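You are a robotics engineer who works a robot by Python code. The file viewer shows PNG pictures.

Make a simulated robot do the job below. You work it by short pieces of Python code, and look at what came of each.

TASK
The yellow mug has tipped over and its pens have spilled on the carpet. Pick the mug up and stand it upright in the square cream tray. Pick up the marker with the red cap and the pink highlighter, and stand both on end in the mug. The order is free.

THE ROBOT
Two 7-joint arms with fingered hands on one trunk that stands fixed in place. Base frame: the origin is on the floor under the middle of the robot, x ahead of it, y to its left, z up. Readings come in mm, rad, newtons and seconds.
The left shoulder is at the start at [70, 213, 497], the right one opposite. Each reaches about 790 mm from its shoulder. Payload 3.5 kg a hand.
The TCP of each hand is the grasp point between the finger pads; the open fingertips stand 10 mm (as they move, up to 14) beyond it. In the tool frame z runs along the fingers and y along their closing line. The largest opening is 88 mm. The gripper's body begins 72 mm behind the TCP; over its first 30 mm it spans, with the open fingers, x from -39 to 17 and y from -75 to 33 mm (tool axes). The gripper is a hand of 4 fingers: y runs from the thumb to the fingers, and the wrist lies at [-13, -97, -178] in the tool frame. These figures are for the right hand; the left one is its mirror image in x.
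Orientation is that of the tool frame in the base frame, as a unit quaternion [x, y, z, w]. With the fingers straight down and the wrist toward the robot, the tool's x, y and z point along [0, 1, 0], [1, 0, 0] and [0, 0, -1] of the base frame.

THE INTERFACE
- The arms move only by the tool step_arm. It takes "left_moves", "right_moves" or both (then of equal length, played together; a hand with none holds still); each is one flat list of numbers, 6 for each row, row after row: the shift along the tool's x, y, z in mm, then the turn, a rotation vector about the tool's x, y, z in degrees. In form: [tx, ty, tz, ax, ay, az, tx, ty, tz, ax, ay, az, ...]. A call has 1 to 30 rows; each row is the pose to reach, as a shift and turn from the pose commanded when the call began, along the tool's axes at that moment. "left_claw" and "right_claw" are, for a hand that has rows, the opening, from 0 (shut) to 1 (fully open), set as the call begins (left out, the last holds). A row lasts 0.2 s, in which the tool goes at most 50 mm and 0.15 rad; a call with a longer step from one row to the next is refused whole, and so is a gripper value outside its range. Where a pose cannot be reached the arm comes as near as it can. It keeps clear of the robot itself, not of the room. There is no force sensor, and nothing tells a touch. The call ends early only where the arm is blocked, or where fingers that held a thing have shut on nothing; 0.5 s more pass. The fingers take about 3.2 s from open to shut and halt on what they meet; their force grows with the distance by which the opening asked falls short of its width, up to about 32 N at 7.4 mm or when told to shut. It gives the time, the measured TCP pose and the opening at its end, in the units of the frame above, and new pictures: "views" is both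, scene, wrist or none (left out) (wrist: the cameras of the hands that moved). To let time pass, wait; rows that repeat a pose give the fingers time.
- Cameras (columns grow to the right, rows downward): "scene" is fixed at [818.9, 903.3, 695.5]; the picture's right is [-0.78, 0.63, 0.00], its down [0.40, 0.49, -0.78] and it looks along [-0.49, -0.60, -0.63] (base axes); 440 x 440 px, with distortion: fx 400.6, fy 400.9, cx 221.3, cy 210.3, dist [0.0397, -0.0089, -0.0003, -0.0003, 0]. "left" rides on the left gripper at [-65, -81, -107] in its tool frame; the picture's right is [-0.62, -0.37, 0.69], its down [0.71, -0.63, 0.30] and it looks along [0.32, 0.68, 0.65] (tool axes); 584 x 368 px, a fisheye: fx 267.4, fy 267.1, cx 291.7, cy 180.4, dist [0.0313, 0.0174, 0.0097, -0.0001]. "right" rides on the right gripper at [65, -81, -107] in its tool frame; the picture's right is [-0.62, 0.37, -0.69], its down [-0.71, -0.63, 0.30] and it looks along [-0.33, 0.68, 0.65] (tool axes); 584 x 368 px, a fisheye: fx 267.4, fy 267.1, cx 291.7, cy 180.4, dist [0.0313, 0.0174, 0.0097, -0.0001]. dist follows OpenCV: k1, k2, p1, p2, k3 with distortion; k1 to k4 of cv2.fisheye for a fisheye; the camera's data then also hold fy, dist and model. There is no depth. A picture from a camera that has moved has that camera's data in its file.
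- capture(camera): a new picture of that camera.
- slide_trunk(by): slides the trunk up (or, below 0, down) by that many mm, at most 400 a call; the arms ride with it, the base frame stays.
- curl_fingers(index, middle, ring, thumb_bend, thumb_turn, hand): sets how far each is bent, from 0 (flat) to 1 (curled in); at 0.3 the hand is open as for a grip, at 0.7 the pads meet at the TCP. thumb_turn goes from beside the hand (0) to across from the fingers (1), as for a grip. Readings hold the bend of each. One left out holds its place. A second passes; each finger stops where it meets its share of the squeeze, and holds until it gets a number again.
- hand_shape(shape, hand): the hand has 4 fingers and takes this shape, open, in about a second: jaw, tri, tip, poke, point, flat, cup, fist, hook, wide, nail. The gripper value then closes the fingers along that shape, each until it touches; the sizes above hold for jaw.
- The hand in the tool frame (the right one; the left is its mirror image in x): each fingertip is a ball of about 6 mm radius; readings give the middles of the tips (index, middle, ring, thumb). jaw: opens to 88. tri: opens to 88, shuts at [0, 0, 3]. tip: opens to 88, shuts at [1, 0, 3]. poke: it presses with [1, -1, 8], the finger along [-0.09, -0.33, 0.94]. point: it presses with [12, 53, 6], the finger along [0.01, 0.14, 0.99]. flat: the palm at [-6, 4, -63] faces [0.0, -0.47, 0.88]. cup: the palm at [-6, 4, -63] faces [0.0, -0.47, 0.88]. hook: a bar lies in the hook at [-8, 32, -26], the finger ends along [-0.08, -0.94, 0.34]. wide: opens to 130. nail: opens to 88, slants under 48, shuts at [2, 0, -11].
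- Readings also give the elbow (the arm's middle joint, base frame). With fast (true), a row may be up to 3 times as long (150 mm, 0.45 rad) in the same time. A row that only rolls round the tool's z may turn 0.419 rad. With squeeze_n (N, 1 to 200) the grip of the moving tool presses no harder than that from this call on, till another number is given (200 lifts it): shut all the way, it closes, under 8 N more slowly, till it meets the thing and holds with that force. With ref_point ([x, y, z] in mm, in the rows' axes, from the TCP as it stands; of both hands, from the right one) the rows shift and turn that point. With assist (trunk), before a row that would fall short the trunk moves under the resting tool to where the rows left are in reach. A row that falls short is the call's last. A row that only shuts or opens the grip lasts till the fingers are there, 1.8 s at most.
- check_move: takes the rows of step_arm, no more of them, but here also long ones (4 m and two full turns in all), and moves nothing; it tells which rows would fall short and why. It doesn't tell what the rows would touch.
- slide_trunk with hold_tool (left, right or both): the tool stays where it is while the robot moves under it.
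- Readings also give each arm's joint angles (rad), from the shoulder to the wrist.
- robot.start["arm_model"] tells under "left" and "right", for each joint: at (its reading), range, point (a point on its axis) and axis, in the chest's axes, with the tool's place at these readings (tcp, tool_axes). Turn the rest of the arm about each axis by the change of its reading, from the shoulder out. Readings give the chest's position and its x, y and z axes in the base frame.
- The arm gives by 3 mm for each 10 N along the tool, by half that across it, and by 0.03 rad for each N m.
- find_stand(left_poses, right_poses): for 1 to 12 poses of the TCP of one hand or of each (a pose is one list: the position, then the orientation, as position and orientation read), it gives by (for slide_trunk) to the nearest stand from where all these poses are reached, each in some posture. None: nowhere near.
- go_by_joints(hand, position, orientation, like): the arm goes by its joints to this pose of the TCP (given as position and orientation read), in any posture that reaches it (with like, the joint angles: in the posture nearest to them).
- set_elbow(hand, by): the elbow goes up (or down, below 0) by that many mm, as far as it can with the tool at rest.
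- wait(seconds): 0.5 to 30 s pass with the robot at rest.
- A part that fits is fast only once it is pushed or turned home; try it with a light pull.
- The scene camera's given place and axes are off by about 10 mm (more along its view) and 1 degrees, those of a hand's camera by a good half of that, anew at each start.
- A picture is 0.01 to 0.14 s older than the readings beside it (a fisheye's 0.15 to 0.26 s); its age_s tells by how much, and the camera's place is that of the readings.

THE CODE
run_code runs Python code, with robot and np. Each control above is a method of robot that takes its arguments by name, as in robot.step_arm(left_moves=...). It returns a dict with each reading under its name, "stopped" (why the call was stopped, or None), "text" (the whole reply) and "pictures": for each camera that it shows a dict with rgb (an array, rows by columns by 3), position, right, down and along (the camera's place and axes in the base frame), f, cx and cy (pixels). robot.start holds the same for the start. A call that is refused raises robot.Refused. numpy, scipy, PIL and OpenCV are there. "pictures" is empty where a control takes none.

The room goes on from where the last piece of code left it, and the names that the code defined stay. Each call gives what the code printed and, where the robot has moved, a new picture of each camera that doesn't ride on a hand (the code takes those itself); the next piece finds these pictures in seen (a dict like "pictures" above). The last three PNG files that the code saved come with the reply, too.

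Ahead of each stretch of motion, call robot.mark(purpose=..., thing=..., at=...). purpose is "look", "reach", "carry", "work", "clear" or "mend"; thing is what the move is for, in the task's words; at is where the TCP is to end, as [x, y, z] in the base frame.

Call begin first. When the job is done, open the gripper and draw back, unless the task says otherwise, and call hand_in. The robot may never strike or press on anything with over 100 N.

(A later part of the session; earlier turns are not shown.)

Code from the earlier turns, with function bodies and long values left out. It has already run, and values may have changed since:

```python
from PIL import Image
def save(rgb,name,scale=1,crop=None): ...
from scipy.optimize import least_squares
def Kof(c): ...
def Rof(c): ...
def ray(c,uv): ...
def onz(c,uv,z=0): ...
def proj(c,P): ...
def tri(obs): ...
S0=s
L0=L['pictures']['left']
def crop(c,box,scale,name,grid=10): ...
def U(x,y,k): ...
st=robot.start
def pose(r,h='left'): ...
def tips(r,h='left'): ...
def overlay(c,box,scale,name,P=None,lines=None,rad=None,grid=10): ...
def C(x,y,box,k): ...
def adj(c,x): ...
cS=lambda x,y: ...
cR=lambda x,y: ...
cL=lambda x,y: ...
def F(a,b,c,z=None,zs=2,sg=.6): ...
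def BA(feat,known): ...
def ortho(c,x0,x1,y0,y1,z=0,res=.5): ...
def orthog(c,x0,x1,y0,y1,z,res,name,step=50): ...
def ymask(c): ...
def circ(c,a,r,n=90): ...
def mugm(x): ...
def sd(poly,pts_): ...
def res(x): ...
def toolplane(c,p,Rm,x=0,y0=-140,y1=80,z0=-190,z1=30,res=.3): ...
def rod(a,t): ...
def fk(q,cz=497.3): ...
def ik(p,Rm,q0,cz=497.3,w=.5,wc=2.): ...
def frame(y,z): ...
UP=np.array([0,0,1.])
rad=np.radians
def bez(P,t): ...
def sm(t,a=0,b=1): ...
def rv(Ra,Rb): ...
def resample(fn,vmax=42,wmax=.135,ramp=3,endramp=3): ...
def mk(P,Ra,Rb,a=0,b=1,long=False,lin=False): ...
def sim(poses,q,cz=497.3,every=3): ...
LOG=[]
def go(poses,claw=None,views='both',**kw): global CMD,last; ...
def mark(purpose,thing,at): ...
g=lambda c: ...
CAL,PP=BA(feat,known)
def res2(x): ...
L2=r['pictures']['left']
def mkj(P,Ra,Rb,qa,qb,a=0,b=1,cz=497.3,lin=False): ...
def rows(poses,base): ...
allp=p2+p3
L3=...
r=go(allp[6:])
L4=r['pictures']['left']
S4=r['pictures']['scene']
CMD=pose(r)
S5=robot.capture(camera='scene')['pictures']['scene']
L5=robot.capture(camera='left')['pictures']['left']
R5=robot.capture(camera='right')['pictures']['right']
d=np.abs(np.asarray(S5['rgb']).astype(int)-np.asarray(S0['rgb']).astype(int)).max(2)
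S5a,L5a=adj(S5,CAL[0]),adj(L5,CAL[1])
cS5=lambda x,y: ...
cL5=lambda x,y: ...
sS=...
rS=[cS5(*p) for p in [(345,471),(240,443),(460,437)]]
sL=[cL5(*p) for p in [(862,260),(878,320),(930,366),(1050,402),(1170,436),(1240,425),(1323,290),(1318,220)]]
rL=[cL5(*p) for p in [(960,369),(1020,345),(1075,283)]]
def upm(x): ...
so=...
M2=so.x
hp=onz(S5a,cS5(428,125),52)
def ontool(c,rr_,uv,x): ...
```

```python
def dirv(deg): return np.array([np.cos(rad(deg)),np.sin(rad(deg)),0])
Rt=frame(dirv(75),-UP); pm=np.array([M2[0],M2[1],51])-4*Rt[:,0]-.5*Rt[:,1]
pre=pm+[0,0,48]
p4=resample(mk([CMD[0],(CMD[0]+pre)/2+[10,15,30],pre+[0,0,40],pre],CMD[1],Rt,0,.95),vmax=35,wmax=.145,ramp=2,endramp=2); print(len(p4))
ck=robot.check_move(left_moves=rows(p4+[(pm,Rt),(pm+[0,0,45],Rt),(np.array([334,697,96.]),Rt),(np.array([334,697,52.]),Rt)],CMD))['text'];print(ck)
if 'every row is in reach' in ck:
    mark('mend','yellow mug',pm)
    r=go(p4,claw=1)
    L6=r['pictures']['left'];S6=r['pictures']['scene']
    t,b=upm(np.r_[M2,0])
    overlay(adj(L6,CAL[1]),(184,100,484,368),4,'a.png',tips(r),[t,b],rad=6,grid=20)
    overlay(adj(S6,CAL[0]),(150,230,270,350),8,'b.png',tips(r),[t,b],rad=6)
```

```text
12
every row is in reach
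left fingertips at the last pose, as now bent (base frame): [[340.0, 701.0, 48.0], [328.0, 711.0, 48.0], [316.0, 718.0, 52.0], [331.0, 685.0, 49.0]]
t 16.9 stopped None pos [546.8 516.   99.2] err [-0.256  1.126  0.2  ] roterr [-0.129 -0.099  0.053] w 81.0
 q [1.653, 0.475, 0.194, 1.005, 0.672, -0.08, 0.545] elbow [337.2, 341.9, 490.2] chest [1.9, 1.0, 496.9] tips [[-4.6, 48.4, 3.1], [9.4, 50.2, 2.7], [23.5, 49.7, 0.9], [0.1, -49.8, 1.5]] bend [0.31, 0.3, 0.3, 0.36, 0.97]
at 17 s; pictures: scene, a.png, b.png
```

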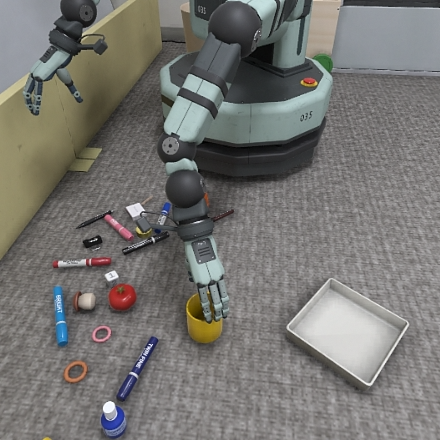

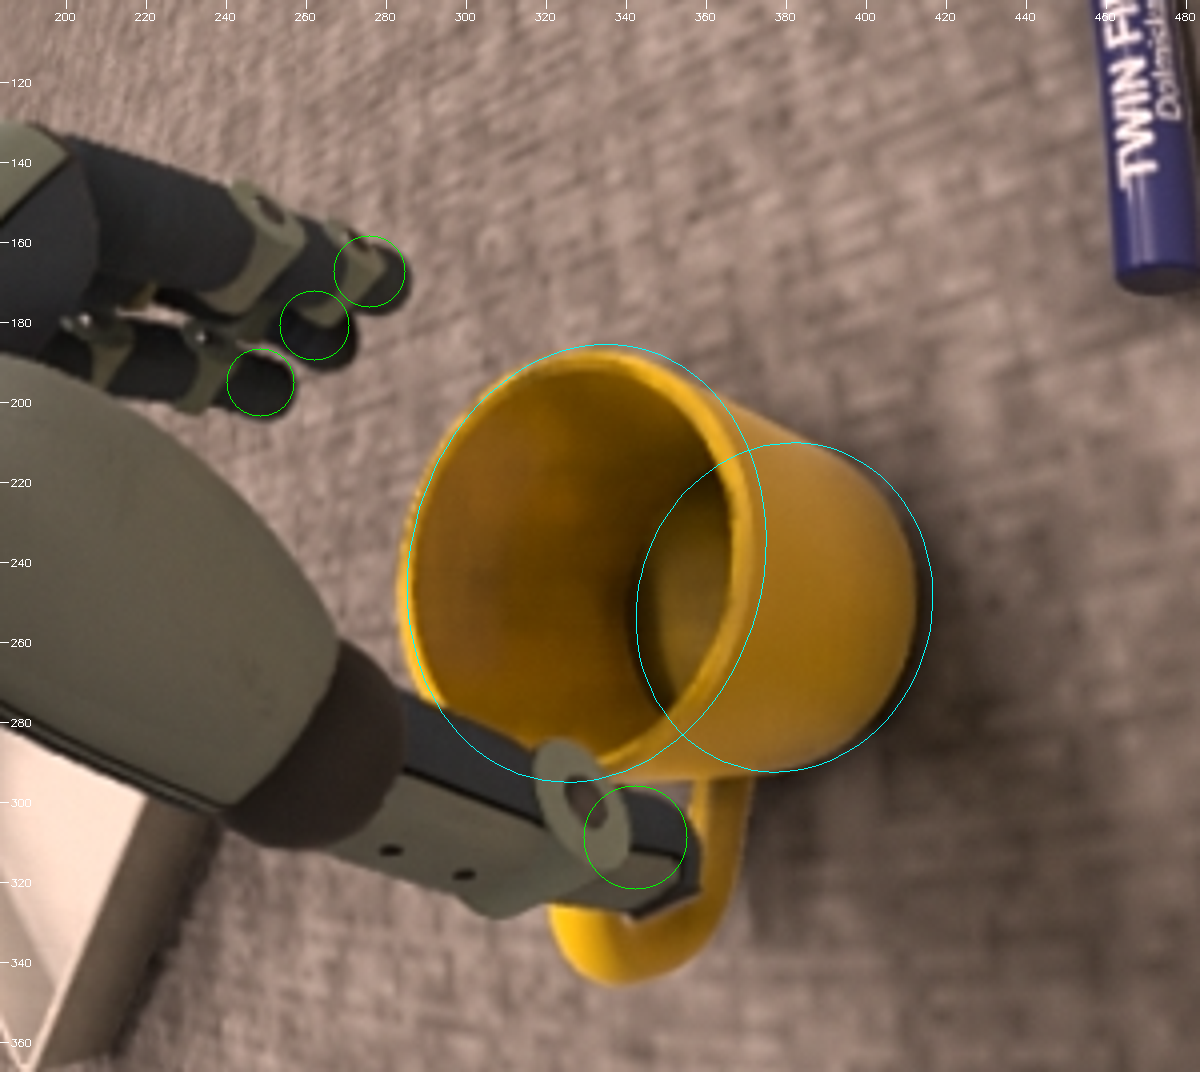

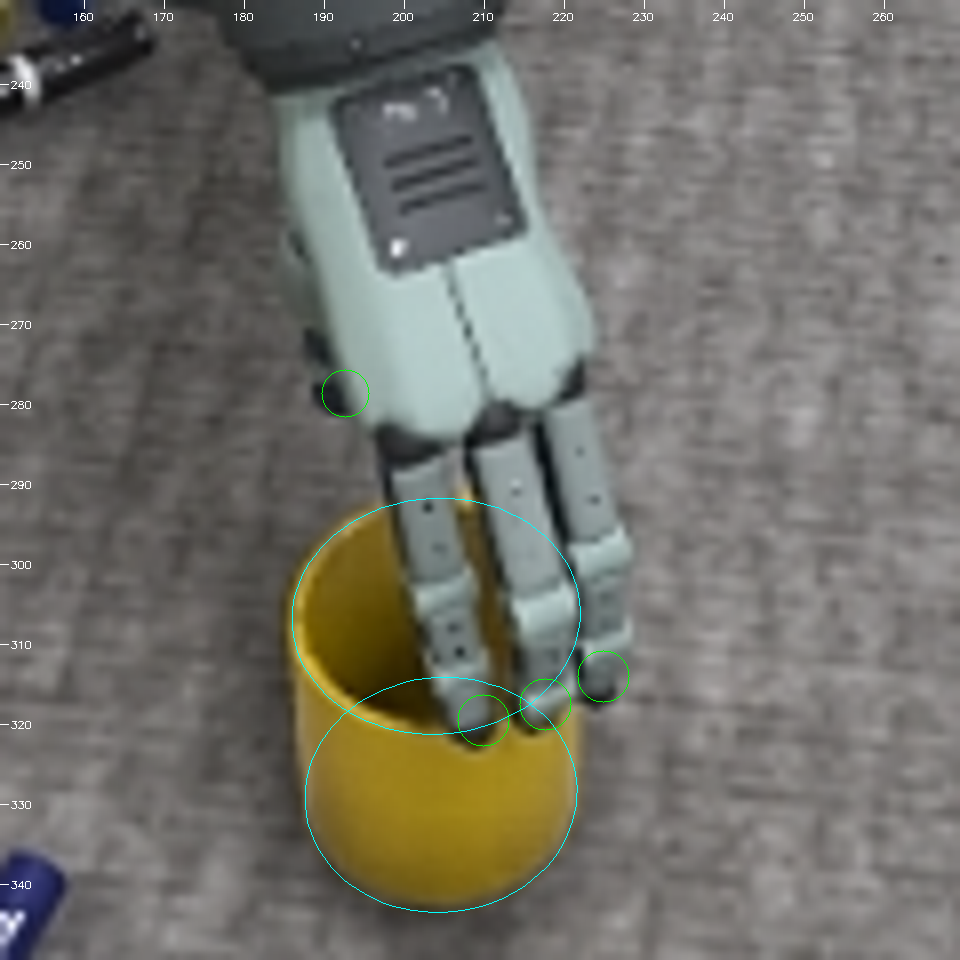

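```python
pm=np.array([M2[0],M2[1],49])-4*Rt[:,0]-1.5*Rt[:,1]
mark('mend','yellow mug',pm)
r=go(resample(mk([CMD[0],pm],Rt,Rt),vmax=20,ramp=2,endramp=3),views=None)
r=go([CMD],claw=0,squeeze_n=9)
L7=r['pictures']['left'];S7=r['pictures']['scene']
overlay(adj(L7,CAL[1]),(150,100,450,368),4,'a.png',tips(r),[t,b],rad=6,grid=20)
overlay(adj(S7,CAL[0]),(150,240,270,360),8,'b.png',tips(r),[t,b],rad=6);
```

```text
t 19.5 stopped None pos [547.7 514.6  48.8] err [ 0.903  0.692 -0.2  ] roterr [-0.015 -0.114  0.053] w 81.0
 q [1.447, 0.428, 0.211, 0.789, 0.62, -0.131, 0.569] elbow [334.8, 332.0, 431.9] chest [1.9, 0.9, 496.9] tips [[-4.6, 48.4, 3.1], [9.4, 50.2, 2.7], [23.5, 49.7, 0.9], [0.1, -49.8, 1.5]] bend [0.31, 0.3, 0.3, 0.36, 0.97]
t 21.5 stopped None pos [547.5 514.2  49.1] err [0.703 0.292 0.1  ] roterr [-0.015 -0.114  0.053] w 67.3
 q [1.449, 0.428, 0.211, 0.789, 0.62, -0.131, 0.569] elbow [335.3, 329.5, 435.9] chest [1.8, 0.9, 497.0] tips [[-4.3, 43.7, 3.6], [9.4, 37.8, 3.7], [23.4, 37.5, 1.1], [-0.1, -36.3, 3.1]] bend [0.34, 0.4, 0.41, 0.43, 0.99]
at 21 s; pictures: scene, a.png, b.png
```

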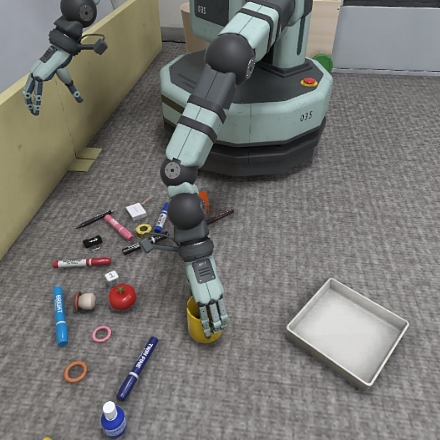

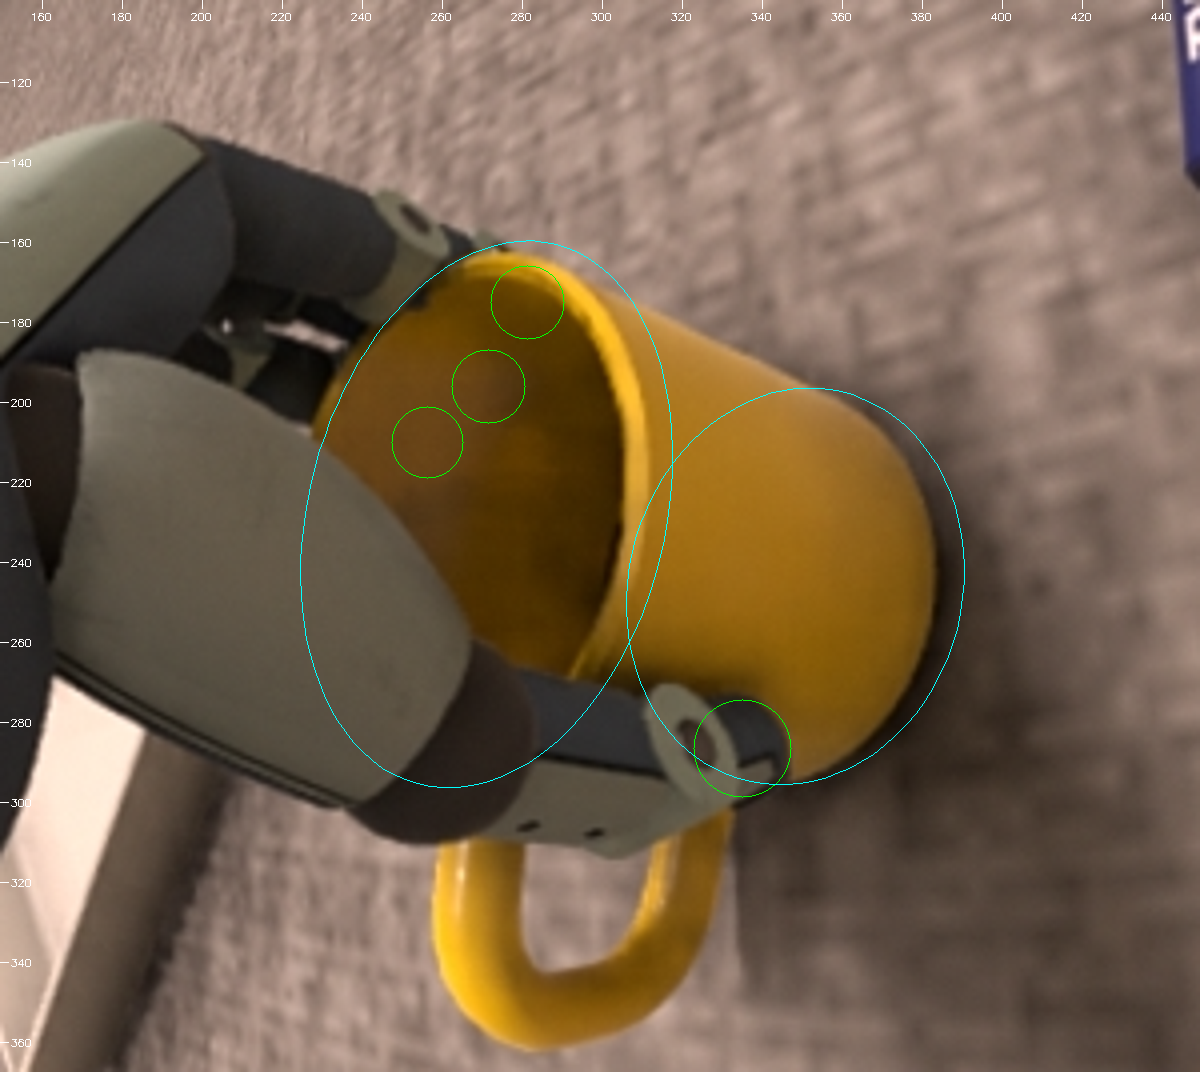

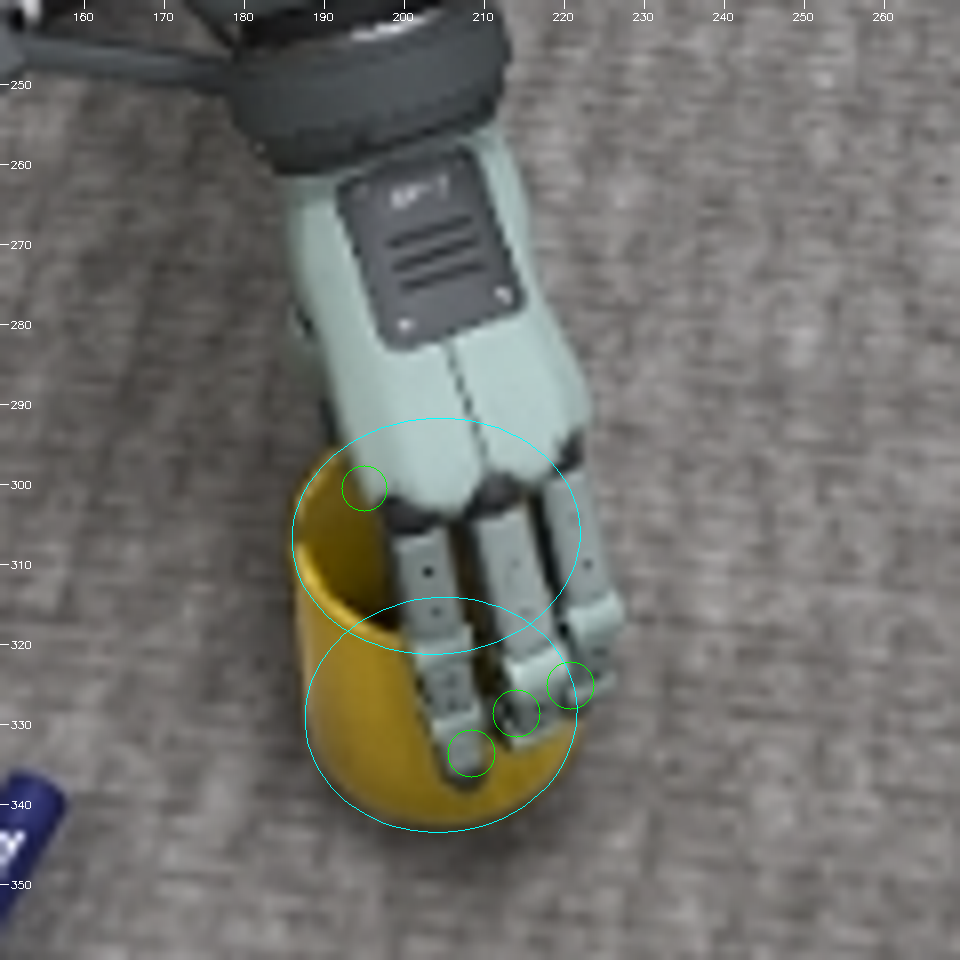

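```python
pt=np.array([334,697,0])-5*Rt[:,0]+5*dirv(38)
mark('carry','yellow mug',pt+[0,0,52])
u=(pt-pm)*[1,1,0];u/=np.linalg.norm(u)
r=go(resample(mk([pm,pm+[0,0,22],pm+[0,0,30]+25*u],Rt,Rt),vmax=12,ramp=3,endramp=2))
L8=r['pictures']['left'];S8=r['pictures']['scene']
Image.fromarray(np.hstack([crop(L7,(200,130,420,368),4,None,20),crop(L8,(200,130,420,368),4,None,20)])).save('a.png')
save(L8['rgb'],'b.png',2)
```

```text
t 23.1 stopped None pos [527.4 529.7  79.4] err [-0.871 -0.995  0.4  ] roterr [-0.015 -0.114  0.053] w 66.1
 q [1.616, 0.518, 0.185, 1.019, 0.623, -0.033, 0.545] elbow [331.4, 353.9, 481.5] chest [1.9, 1.0, 496.9] tips [[-4.5, 44.9, 4.2], [9.9, 38.7, 3.9], [23.4, 37.5, 1.1], [1.8, -35.1, 3.3]] bend [0.33, 0.4, 0.41, 0.44, 1.0]
at 23 s; pictures: scene, a.png, b.png
```

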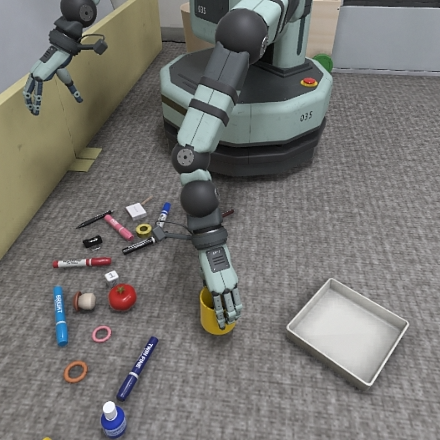

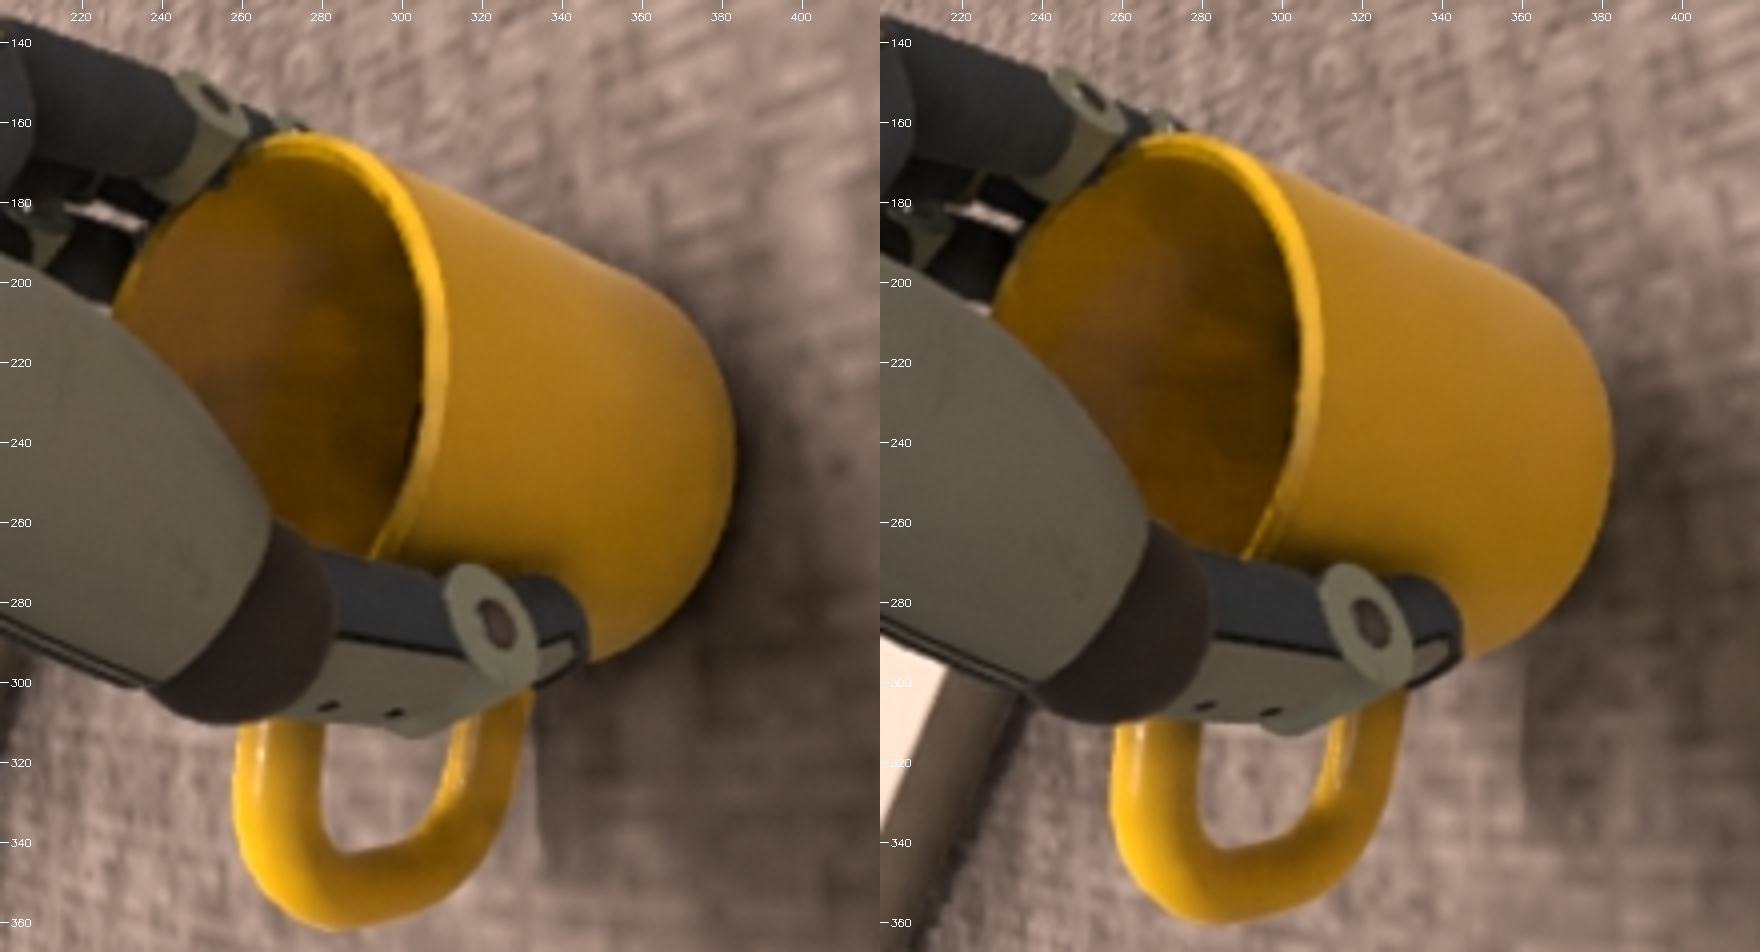

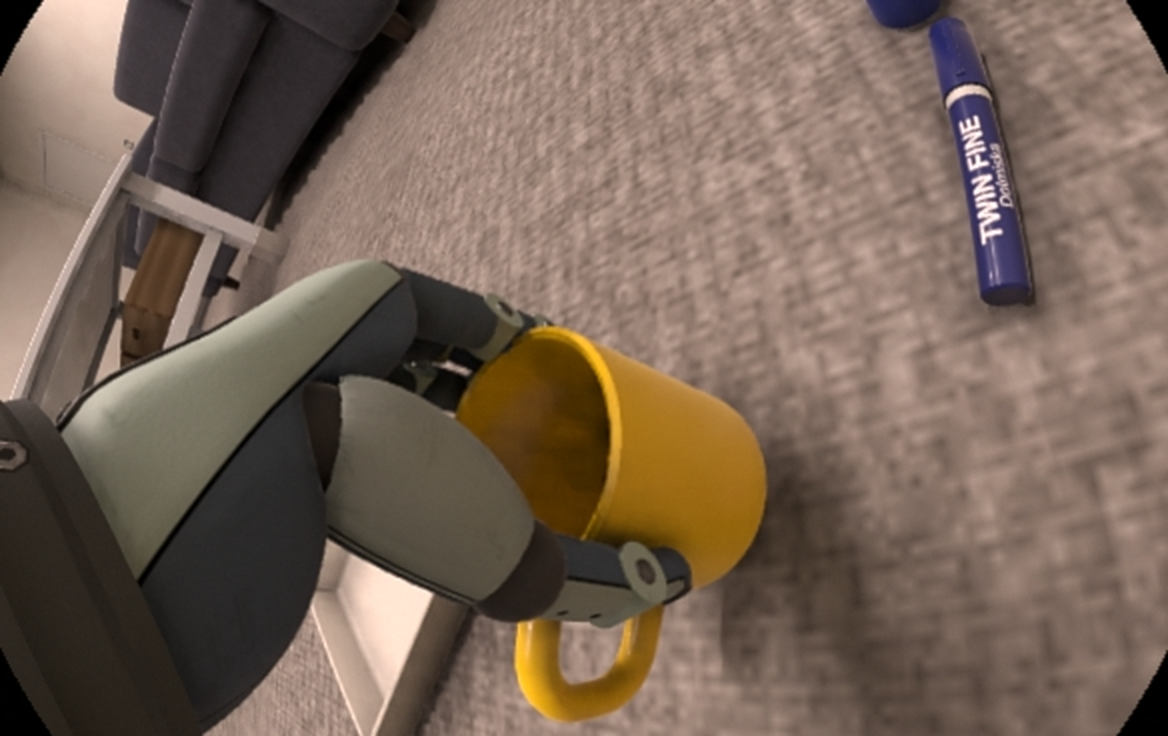

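```python
P0=CMD[0]; Z=lambda p,z:np.array([p[0],p[1],z])
fn=mk([P0,Z(P0+50*u,112),Z(pt-60*u,105),Z(pt,115),Z(pt,95),Z(pt,52)],Rt,Rt)
ex=dirv(9.6);ey=dirv(99.6); tc=np.array([334,697,0])
def wall_d(P):
    a=np.maximum(abs((P-tc)@ex),abs((P-tc)@ey)); return np.hypot(np.maximum(abs(a-84)-2,0),np.maximum(P[...,2]-30,0))
mp=np.r_[circ(5*Rt[:,0]+[0,0,-49],UP,34),[5*Rt[:,0]+dirv(-142)*d+[0,0,-40] for d in (45,55,64)]]
cl=min(wall_d(fn(t)[0]+mp).min() for t in np.linspace(0,1,100)); print('clearance',cl)
p5=resample(fn,vmax=32,ramp=3,endramp=5); print(len(p5))
assert cl>12
mark('carry','yellow mug',Z(pt,52))
r=go(p5)
L9=r['pictures']['left'];S9=r['pictures']['scene']
Image.fromarray(np.hstack([crop(L8,(200,130,420,368),4,None,20),crop(L9,(200,130,420,368),4,None,20)])).save('a.png')
save(L9['rgb'],'b.png',2);crop(S9,(275,240,425,400),6,'c.png');
```

```text
clearance 23.33570735108565
13
t 26.2 stopped None pos [343.1 698.3  53. ] err [ 0.33  -0.484  1.   ] roterr [-0.015 -0.114  0.053] w 65.7
 q [1.634, 1.014, -0.04, 1.115, 0.185, 0.14, 0.258] elbow [224.3, 460.8, 478.7] chest [1.4, 1.2, 497.0] tips [[-4.5, 44.9, 4.2], [9.5, 38.8, 3.5], [23.4, 37.5, 1.1], [-0.1, -34.9, 2.3]] bend [0.33, 0.4, 0.41, 0.45, 0.99]
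at 26 s; pictures: scene, a.png, b.png, c.png
```

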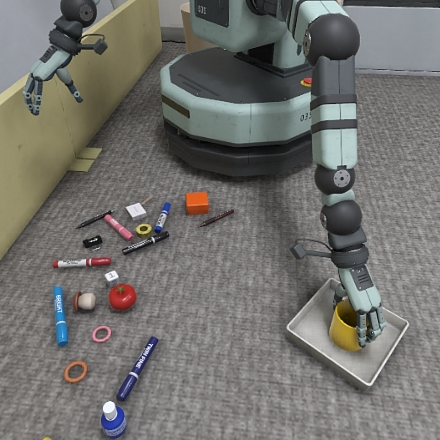

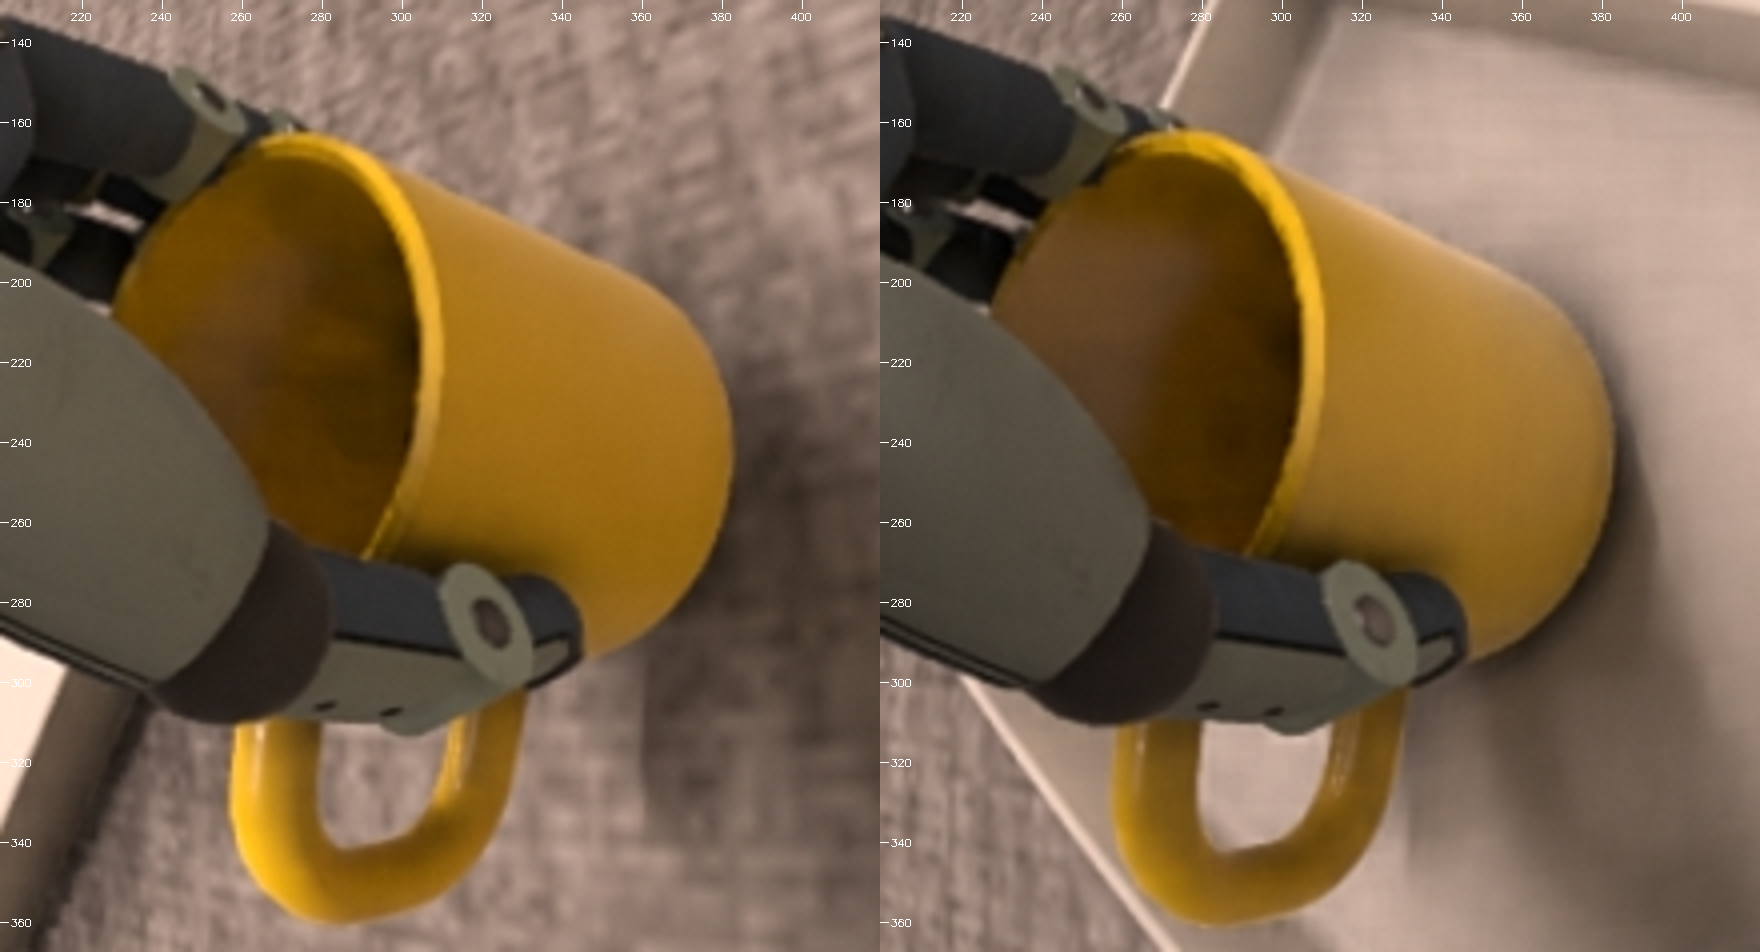

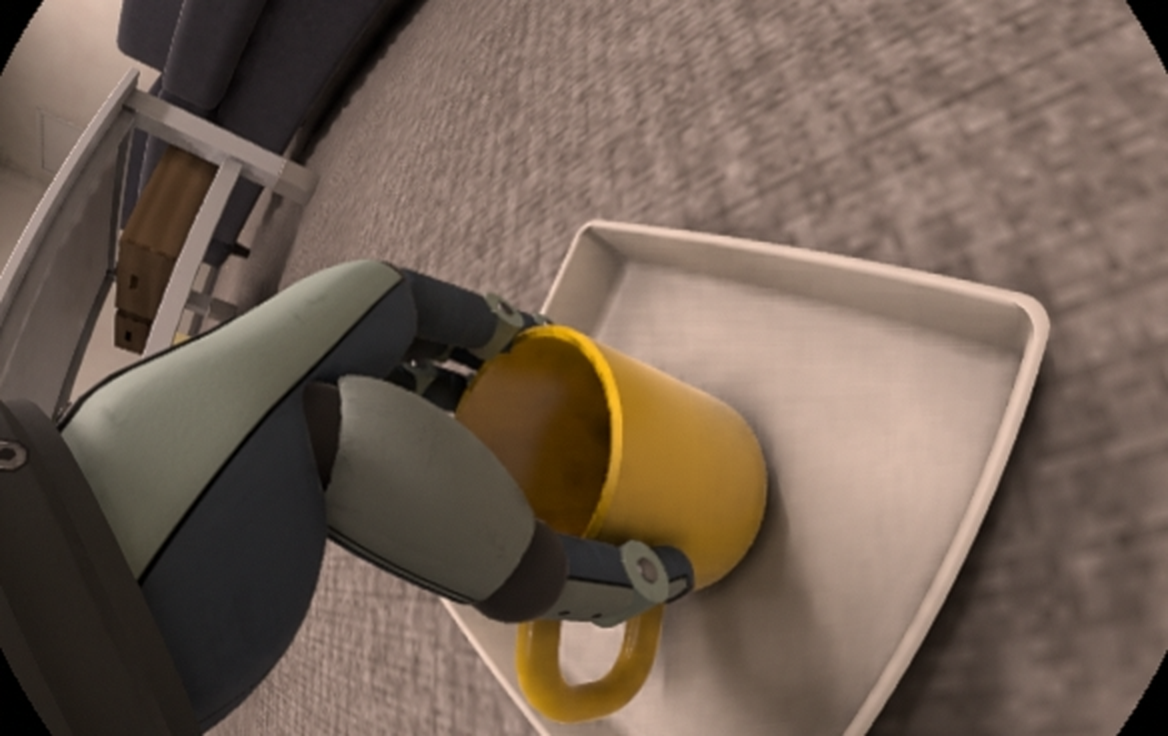

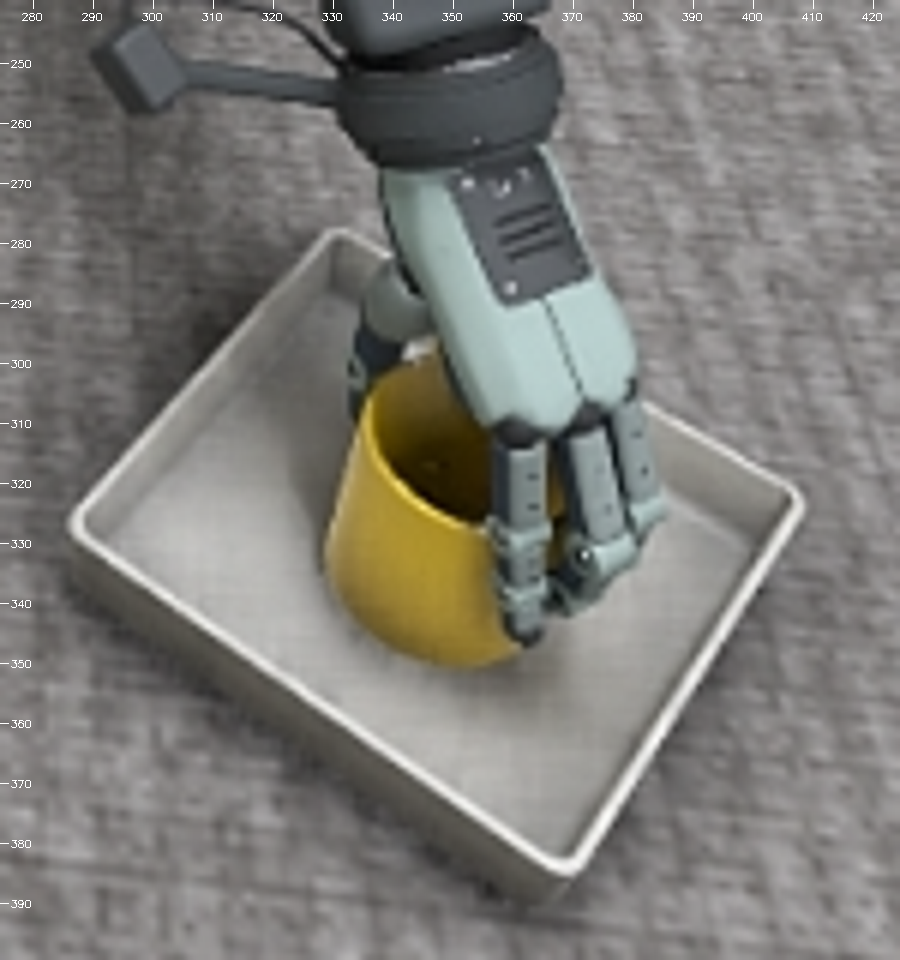

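```python
P0=Z(pt,51); Rq=frame(dirv(62),-UP); Pq=Z(pt,125)+[12,-30,0]
mark('clear','yellow mug',Pq)
p6=[(P0,Rt)]*4+resample(mk([P0,Z(pt,95),Z(pt,122),Pq],Rt,Rq,.4,1),vmax=30,ramp=3,endramp=1)
r=go(p6,claw=1)
r2=robot.hand_shape(shape='tri',hand='left'); print(r2['left_fingertips'],r2['left_bend'],r2['left_width'])
L10=robot.capture(camera='left')['pictures']['left'];S10=robot.capture(camera='scene')['pictures']['scene']
overlay(adj(L10,CAL[1]),(0,0,584,368),2,'a.png',tips(r2),rad=6,grid=50);crop(S10,(275,220,425,400),6,'c.png');
```

```text
t 29.7 stopped None pos [355.2 669.2 125.5] err [0.43  0.416 0.5  ] roterr [ 0.083 -0.139 -0.017] w 87.1
 q [2.192, 1.021, -0.41, 1.454, 0.115, 0.223, -0.04] elbow [206.7, 467.1, 556.7] chest [1.4, 1.3, 496.4] tips [[-5.3, 45.4, 3.2], [9.6, 50.0, 4.3], [23.0, 50.4, 0.6], [-0.5, -50.0, 1.6]] bend [0.33, 0.3, 0.3, 0.3, 0.98]
[[-6.9, 49.9, 2.2], [7.2, 49.8, 4.0], [21.4, -5.6, -41.8], [-0.5, -50.0, 1.6]] [0.3, 0.3, 0.92, 0.3, 0.98] 88.1
at 31 s; pictures: scene, a.png, c.png
```

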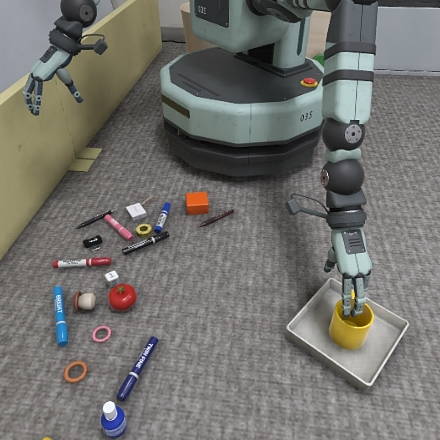

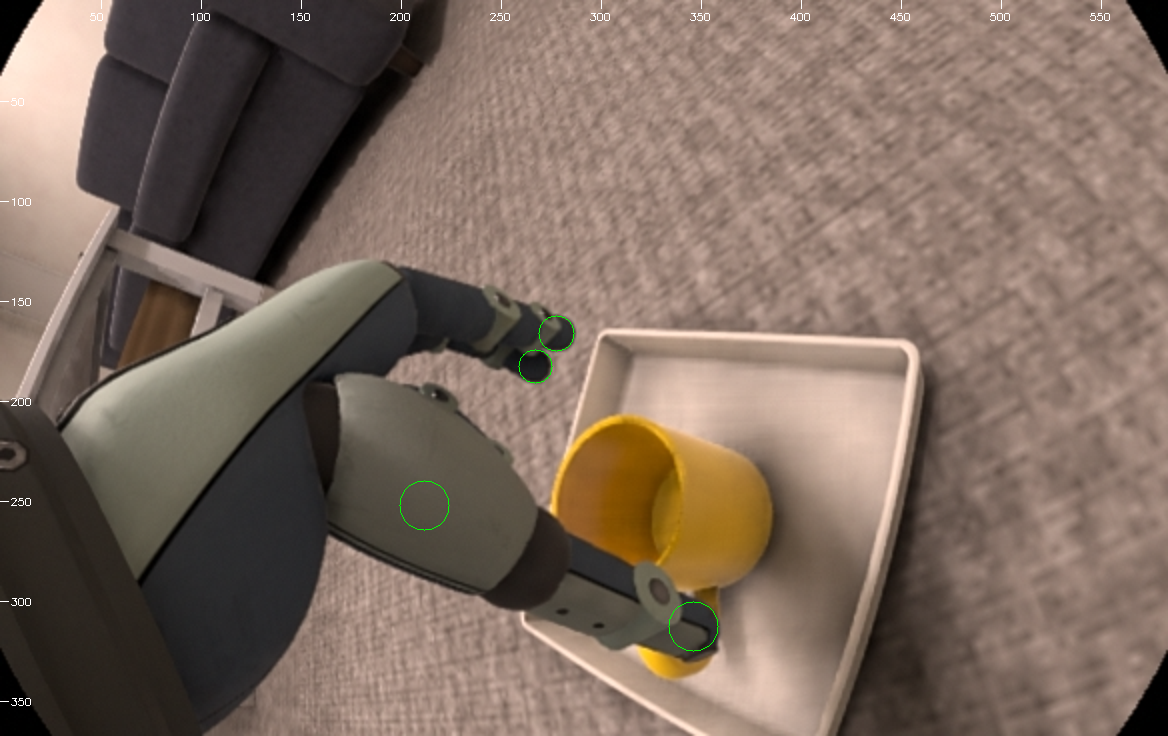

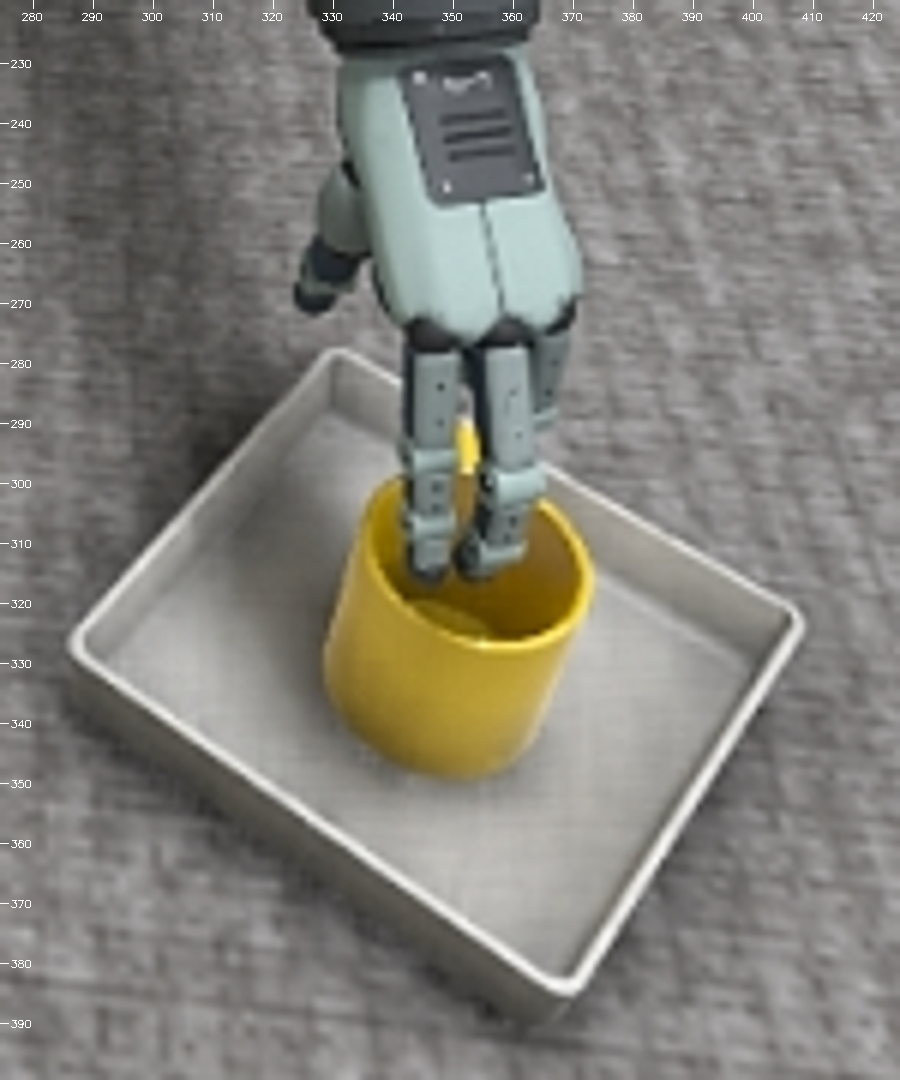

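```python
S10a,L10a=adj(S10,CAL[0]),adj(L10,CAL[1])
c10=lambda x,y:C(x,y,(275,220),6)
use=[(S10a,[c10(*p) for p in [(392,482),(360,525),(340,600),(324,670),(360,740),(460,780),(525,748),(565,660),(595,580),(570,512)]],[c10(*p) for p in [(510,651),(420,622)]]),
     (L10a,[U(*p,2) for p in [(551,510),(570,445),(620,415),(690,434),(750,460),(773,515),(750,570),(700,589)]],[U(*p,2) for p in [(686,495),(675,445),(675,548)]])]
for uu in (use[:1],use[1:],use):
    def rr(x):
        t,b=upm([x[0],x[1],34,70,3.5]);o=[]
        for c,s_,r_ in uu: o+=sd(proj(c,np.r_[t,b]),s_)+sd(proj(c,t),r_)
        return o
    so=least_squares(rr,[338,700],diff_step=1e-3); print(so.x,np.std(so.fun))
M3=so.x
R5a=adj(R5,CAL[2])
orthog(R5a,440,740,50,320,9,.3,'a.png',20); orthog(L5a,440,740,50,320,9,.3,'b.png',20); orthog(adj(L3,CAL[1]),440,740,50,320,9,.3,'c.png',20)
def penframe(tail,cap,thd):
    c=np.array(cap,float)-tail;c/=np.linalg.norm(c); y=np.cross(c,UP); return frame(y,-(np.cos(rad(thd))*UP+np.sin(rad(thd))*c)),c
def placeframe(psi,pitch): return frame(dirv(psi-90),dirv(psi)*np.cos(rad(pitch))-UP*np.sin(rad(pitch)))
for thd in (10,15,20):
    Rk,c=penframe(np.array([714.2,167,9]),[607.8,240.6,9],thd); pk=np.array([714.2,167,11])+95*c
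    print('red',thd,ik(pk,Rk,np.array([1.4,.1,.2,.8,.6,0,.5])))
for pitch in (12,32):
    for psi in (65,80,95,110,125):
        print(pitch,psi,ik(np.array([M3[0],M3[1],100]),placeframe(psi,pitch),np.array([1.6,1.3,0,1.4,0,.5,-1.]),w=2))
```

```text
[333.252 700.884] 0.4172782046394732
[334.4   701.809] 0.37544592213732436
[334.268 701.632] 0.5167581686674391
red 10 (array([ 1.221, -0.078,  0.4  ,  0.448,  0.72 , -0.031,  0.537]), np.float64(0.01882170155431388), np.float64(0.32323669392198673))
red 15 (array([1.283, 0.022, 0.538, 0.652, 0.674, 0.179, 0.537]), np.float64(0.0028434992203914514), np.float64(0.4238905357915))
red 20 (array([1.318, 0.071, 0.515, 0.785, 0.593, 0.28 , 0.624]), np.float64(0.001027885130937744), np.float64(0.4719798621943729))
12 65 (array([ 1.072,  0.672, -0.524,  1.173, -0.187,  1.501, -0.848]), np.float64(0.030253883085268364), np.float64(0.506308721569954))
12 80 (array([ 1.278,  0.766, -0.292,  1.298, -0.099,  1.357, -1.051]), np.float64(0.023244366766690845), np.float64(0.6503483932416354))
12 95 (array([ 1.372,  0.936,  0.094,  1.318,  0.17 ,  1.26 , -1.205]), np.float64(0.02079244236284868), np.float64(0.7467119922466927))
12 110 (array([ 1.242,  0.979,  0.576,  1.172,  0.673,  1.178, -1.074]), np.float64(0.053833977667626334), np.float64(0.7928274087147372))
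12 125 (array([ 1.14 ,  0.654,  0.392,  0.777,  1.076,  0.63 , -0.606]), np.float64(0.0565393897302745), np.float64(0.3905023000790493))
32 65 (array([ 1.268,  1.154, -0.185,  1.06 , -1.098,  0.642, -1.849]), np.float64(0.04703440832995889), np.float64(0.36829803962140817))
32 80 (array([ 1.498,  0.949, -0.438,  1.318, -0.751,  0.935, -1.478]), np.float64(0.043003781394760826), np.float64(0.715458622643374))
32 95 (array([ 1.665,  0.967, -0.255,  1.434, -0.201,  0.946, -1.233]), np.float64(0.021406220822062068), np.float64(1.061242388637878))
32 110 (array([ 1.647,  1.065,  0.144,  1.386,  0.345,  0.911, -1.072]), np.float64(0.018475430717844982), np.float64(1.0965279320443617))
32 125 (array([ 1.495,  0.921,  0.337,  1.179,  0.798,  0.7  , -0.68 ]), np.float64(0.03812003255207076), np.float64(0.6677436921737538))
at 31 s; pictures: a.png, b.png, c.png
```

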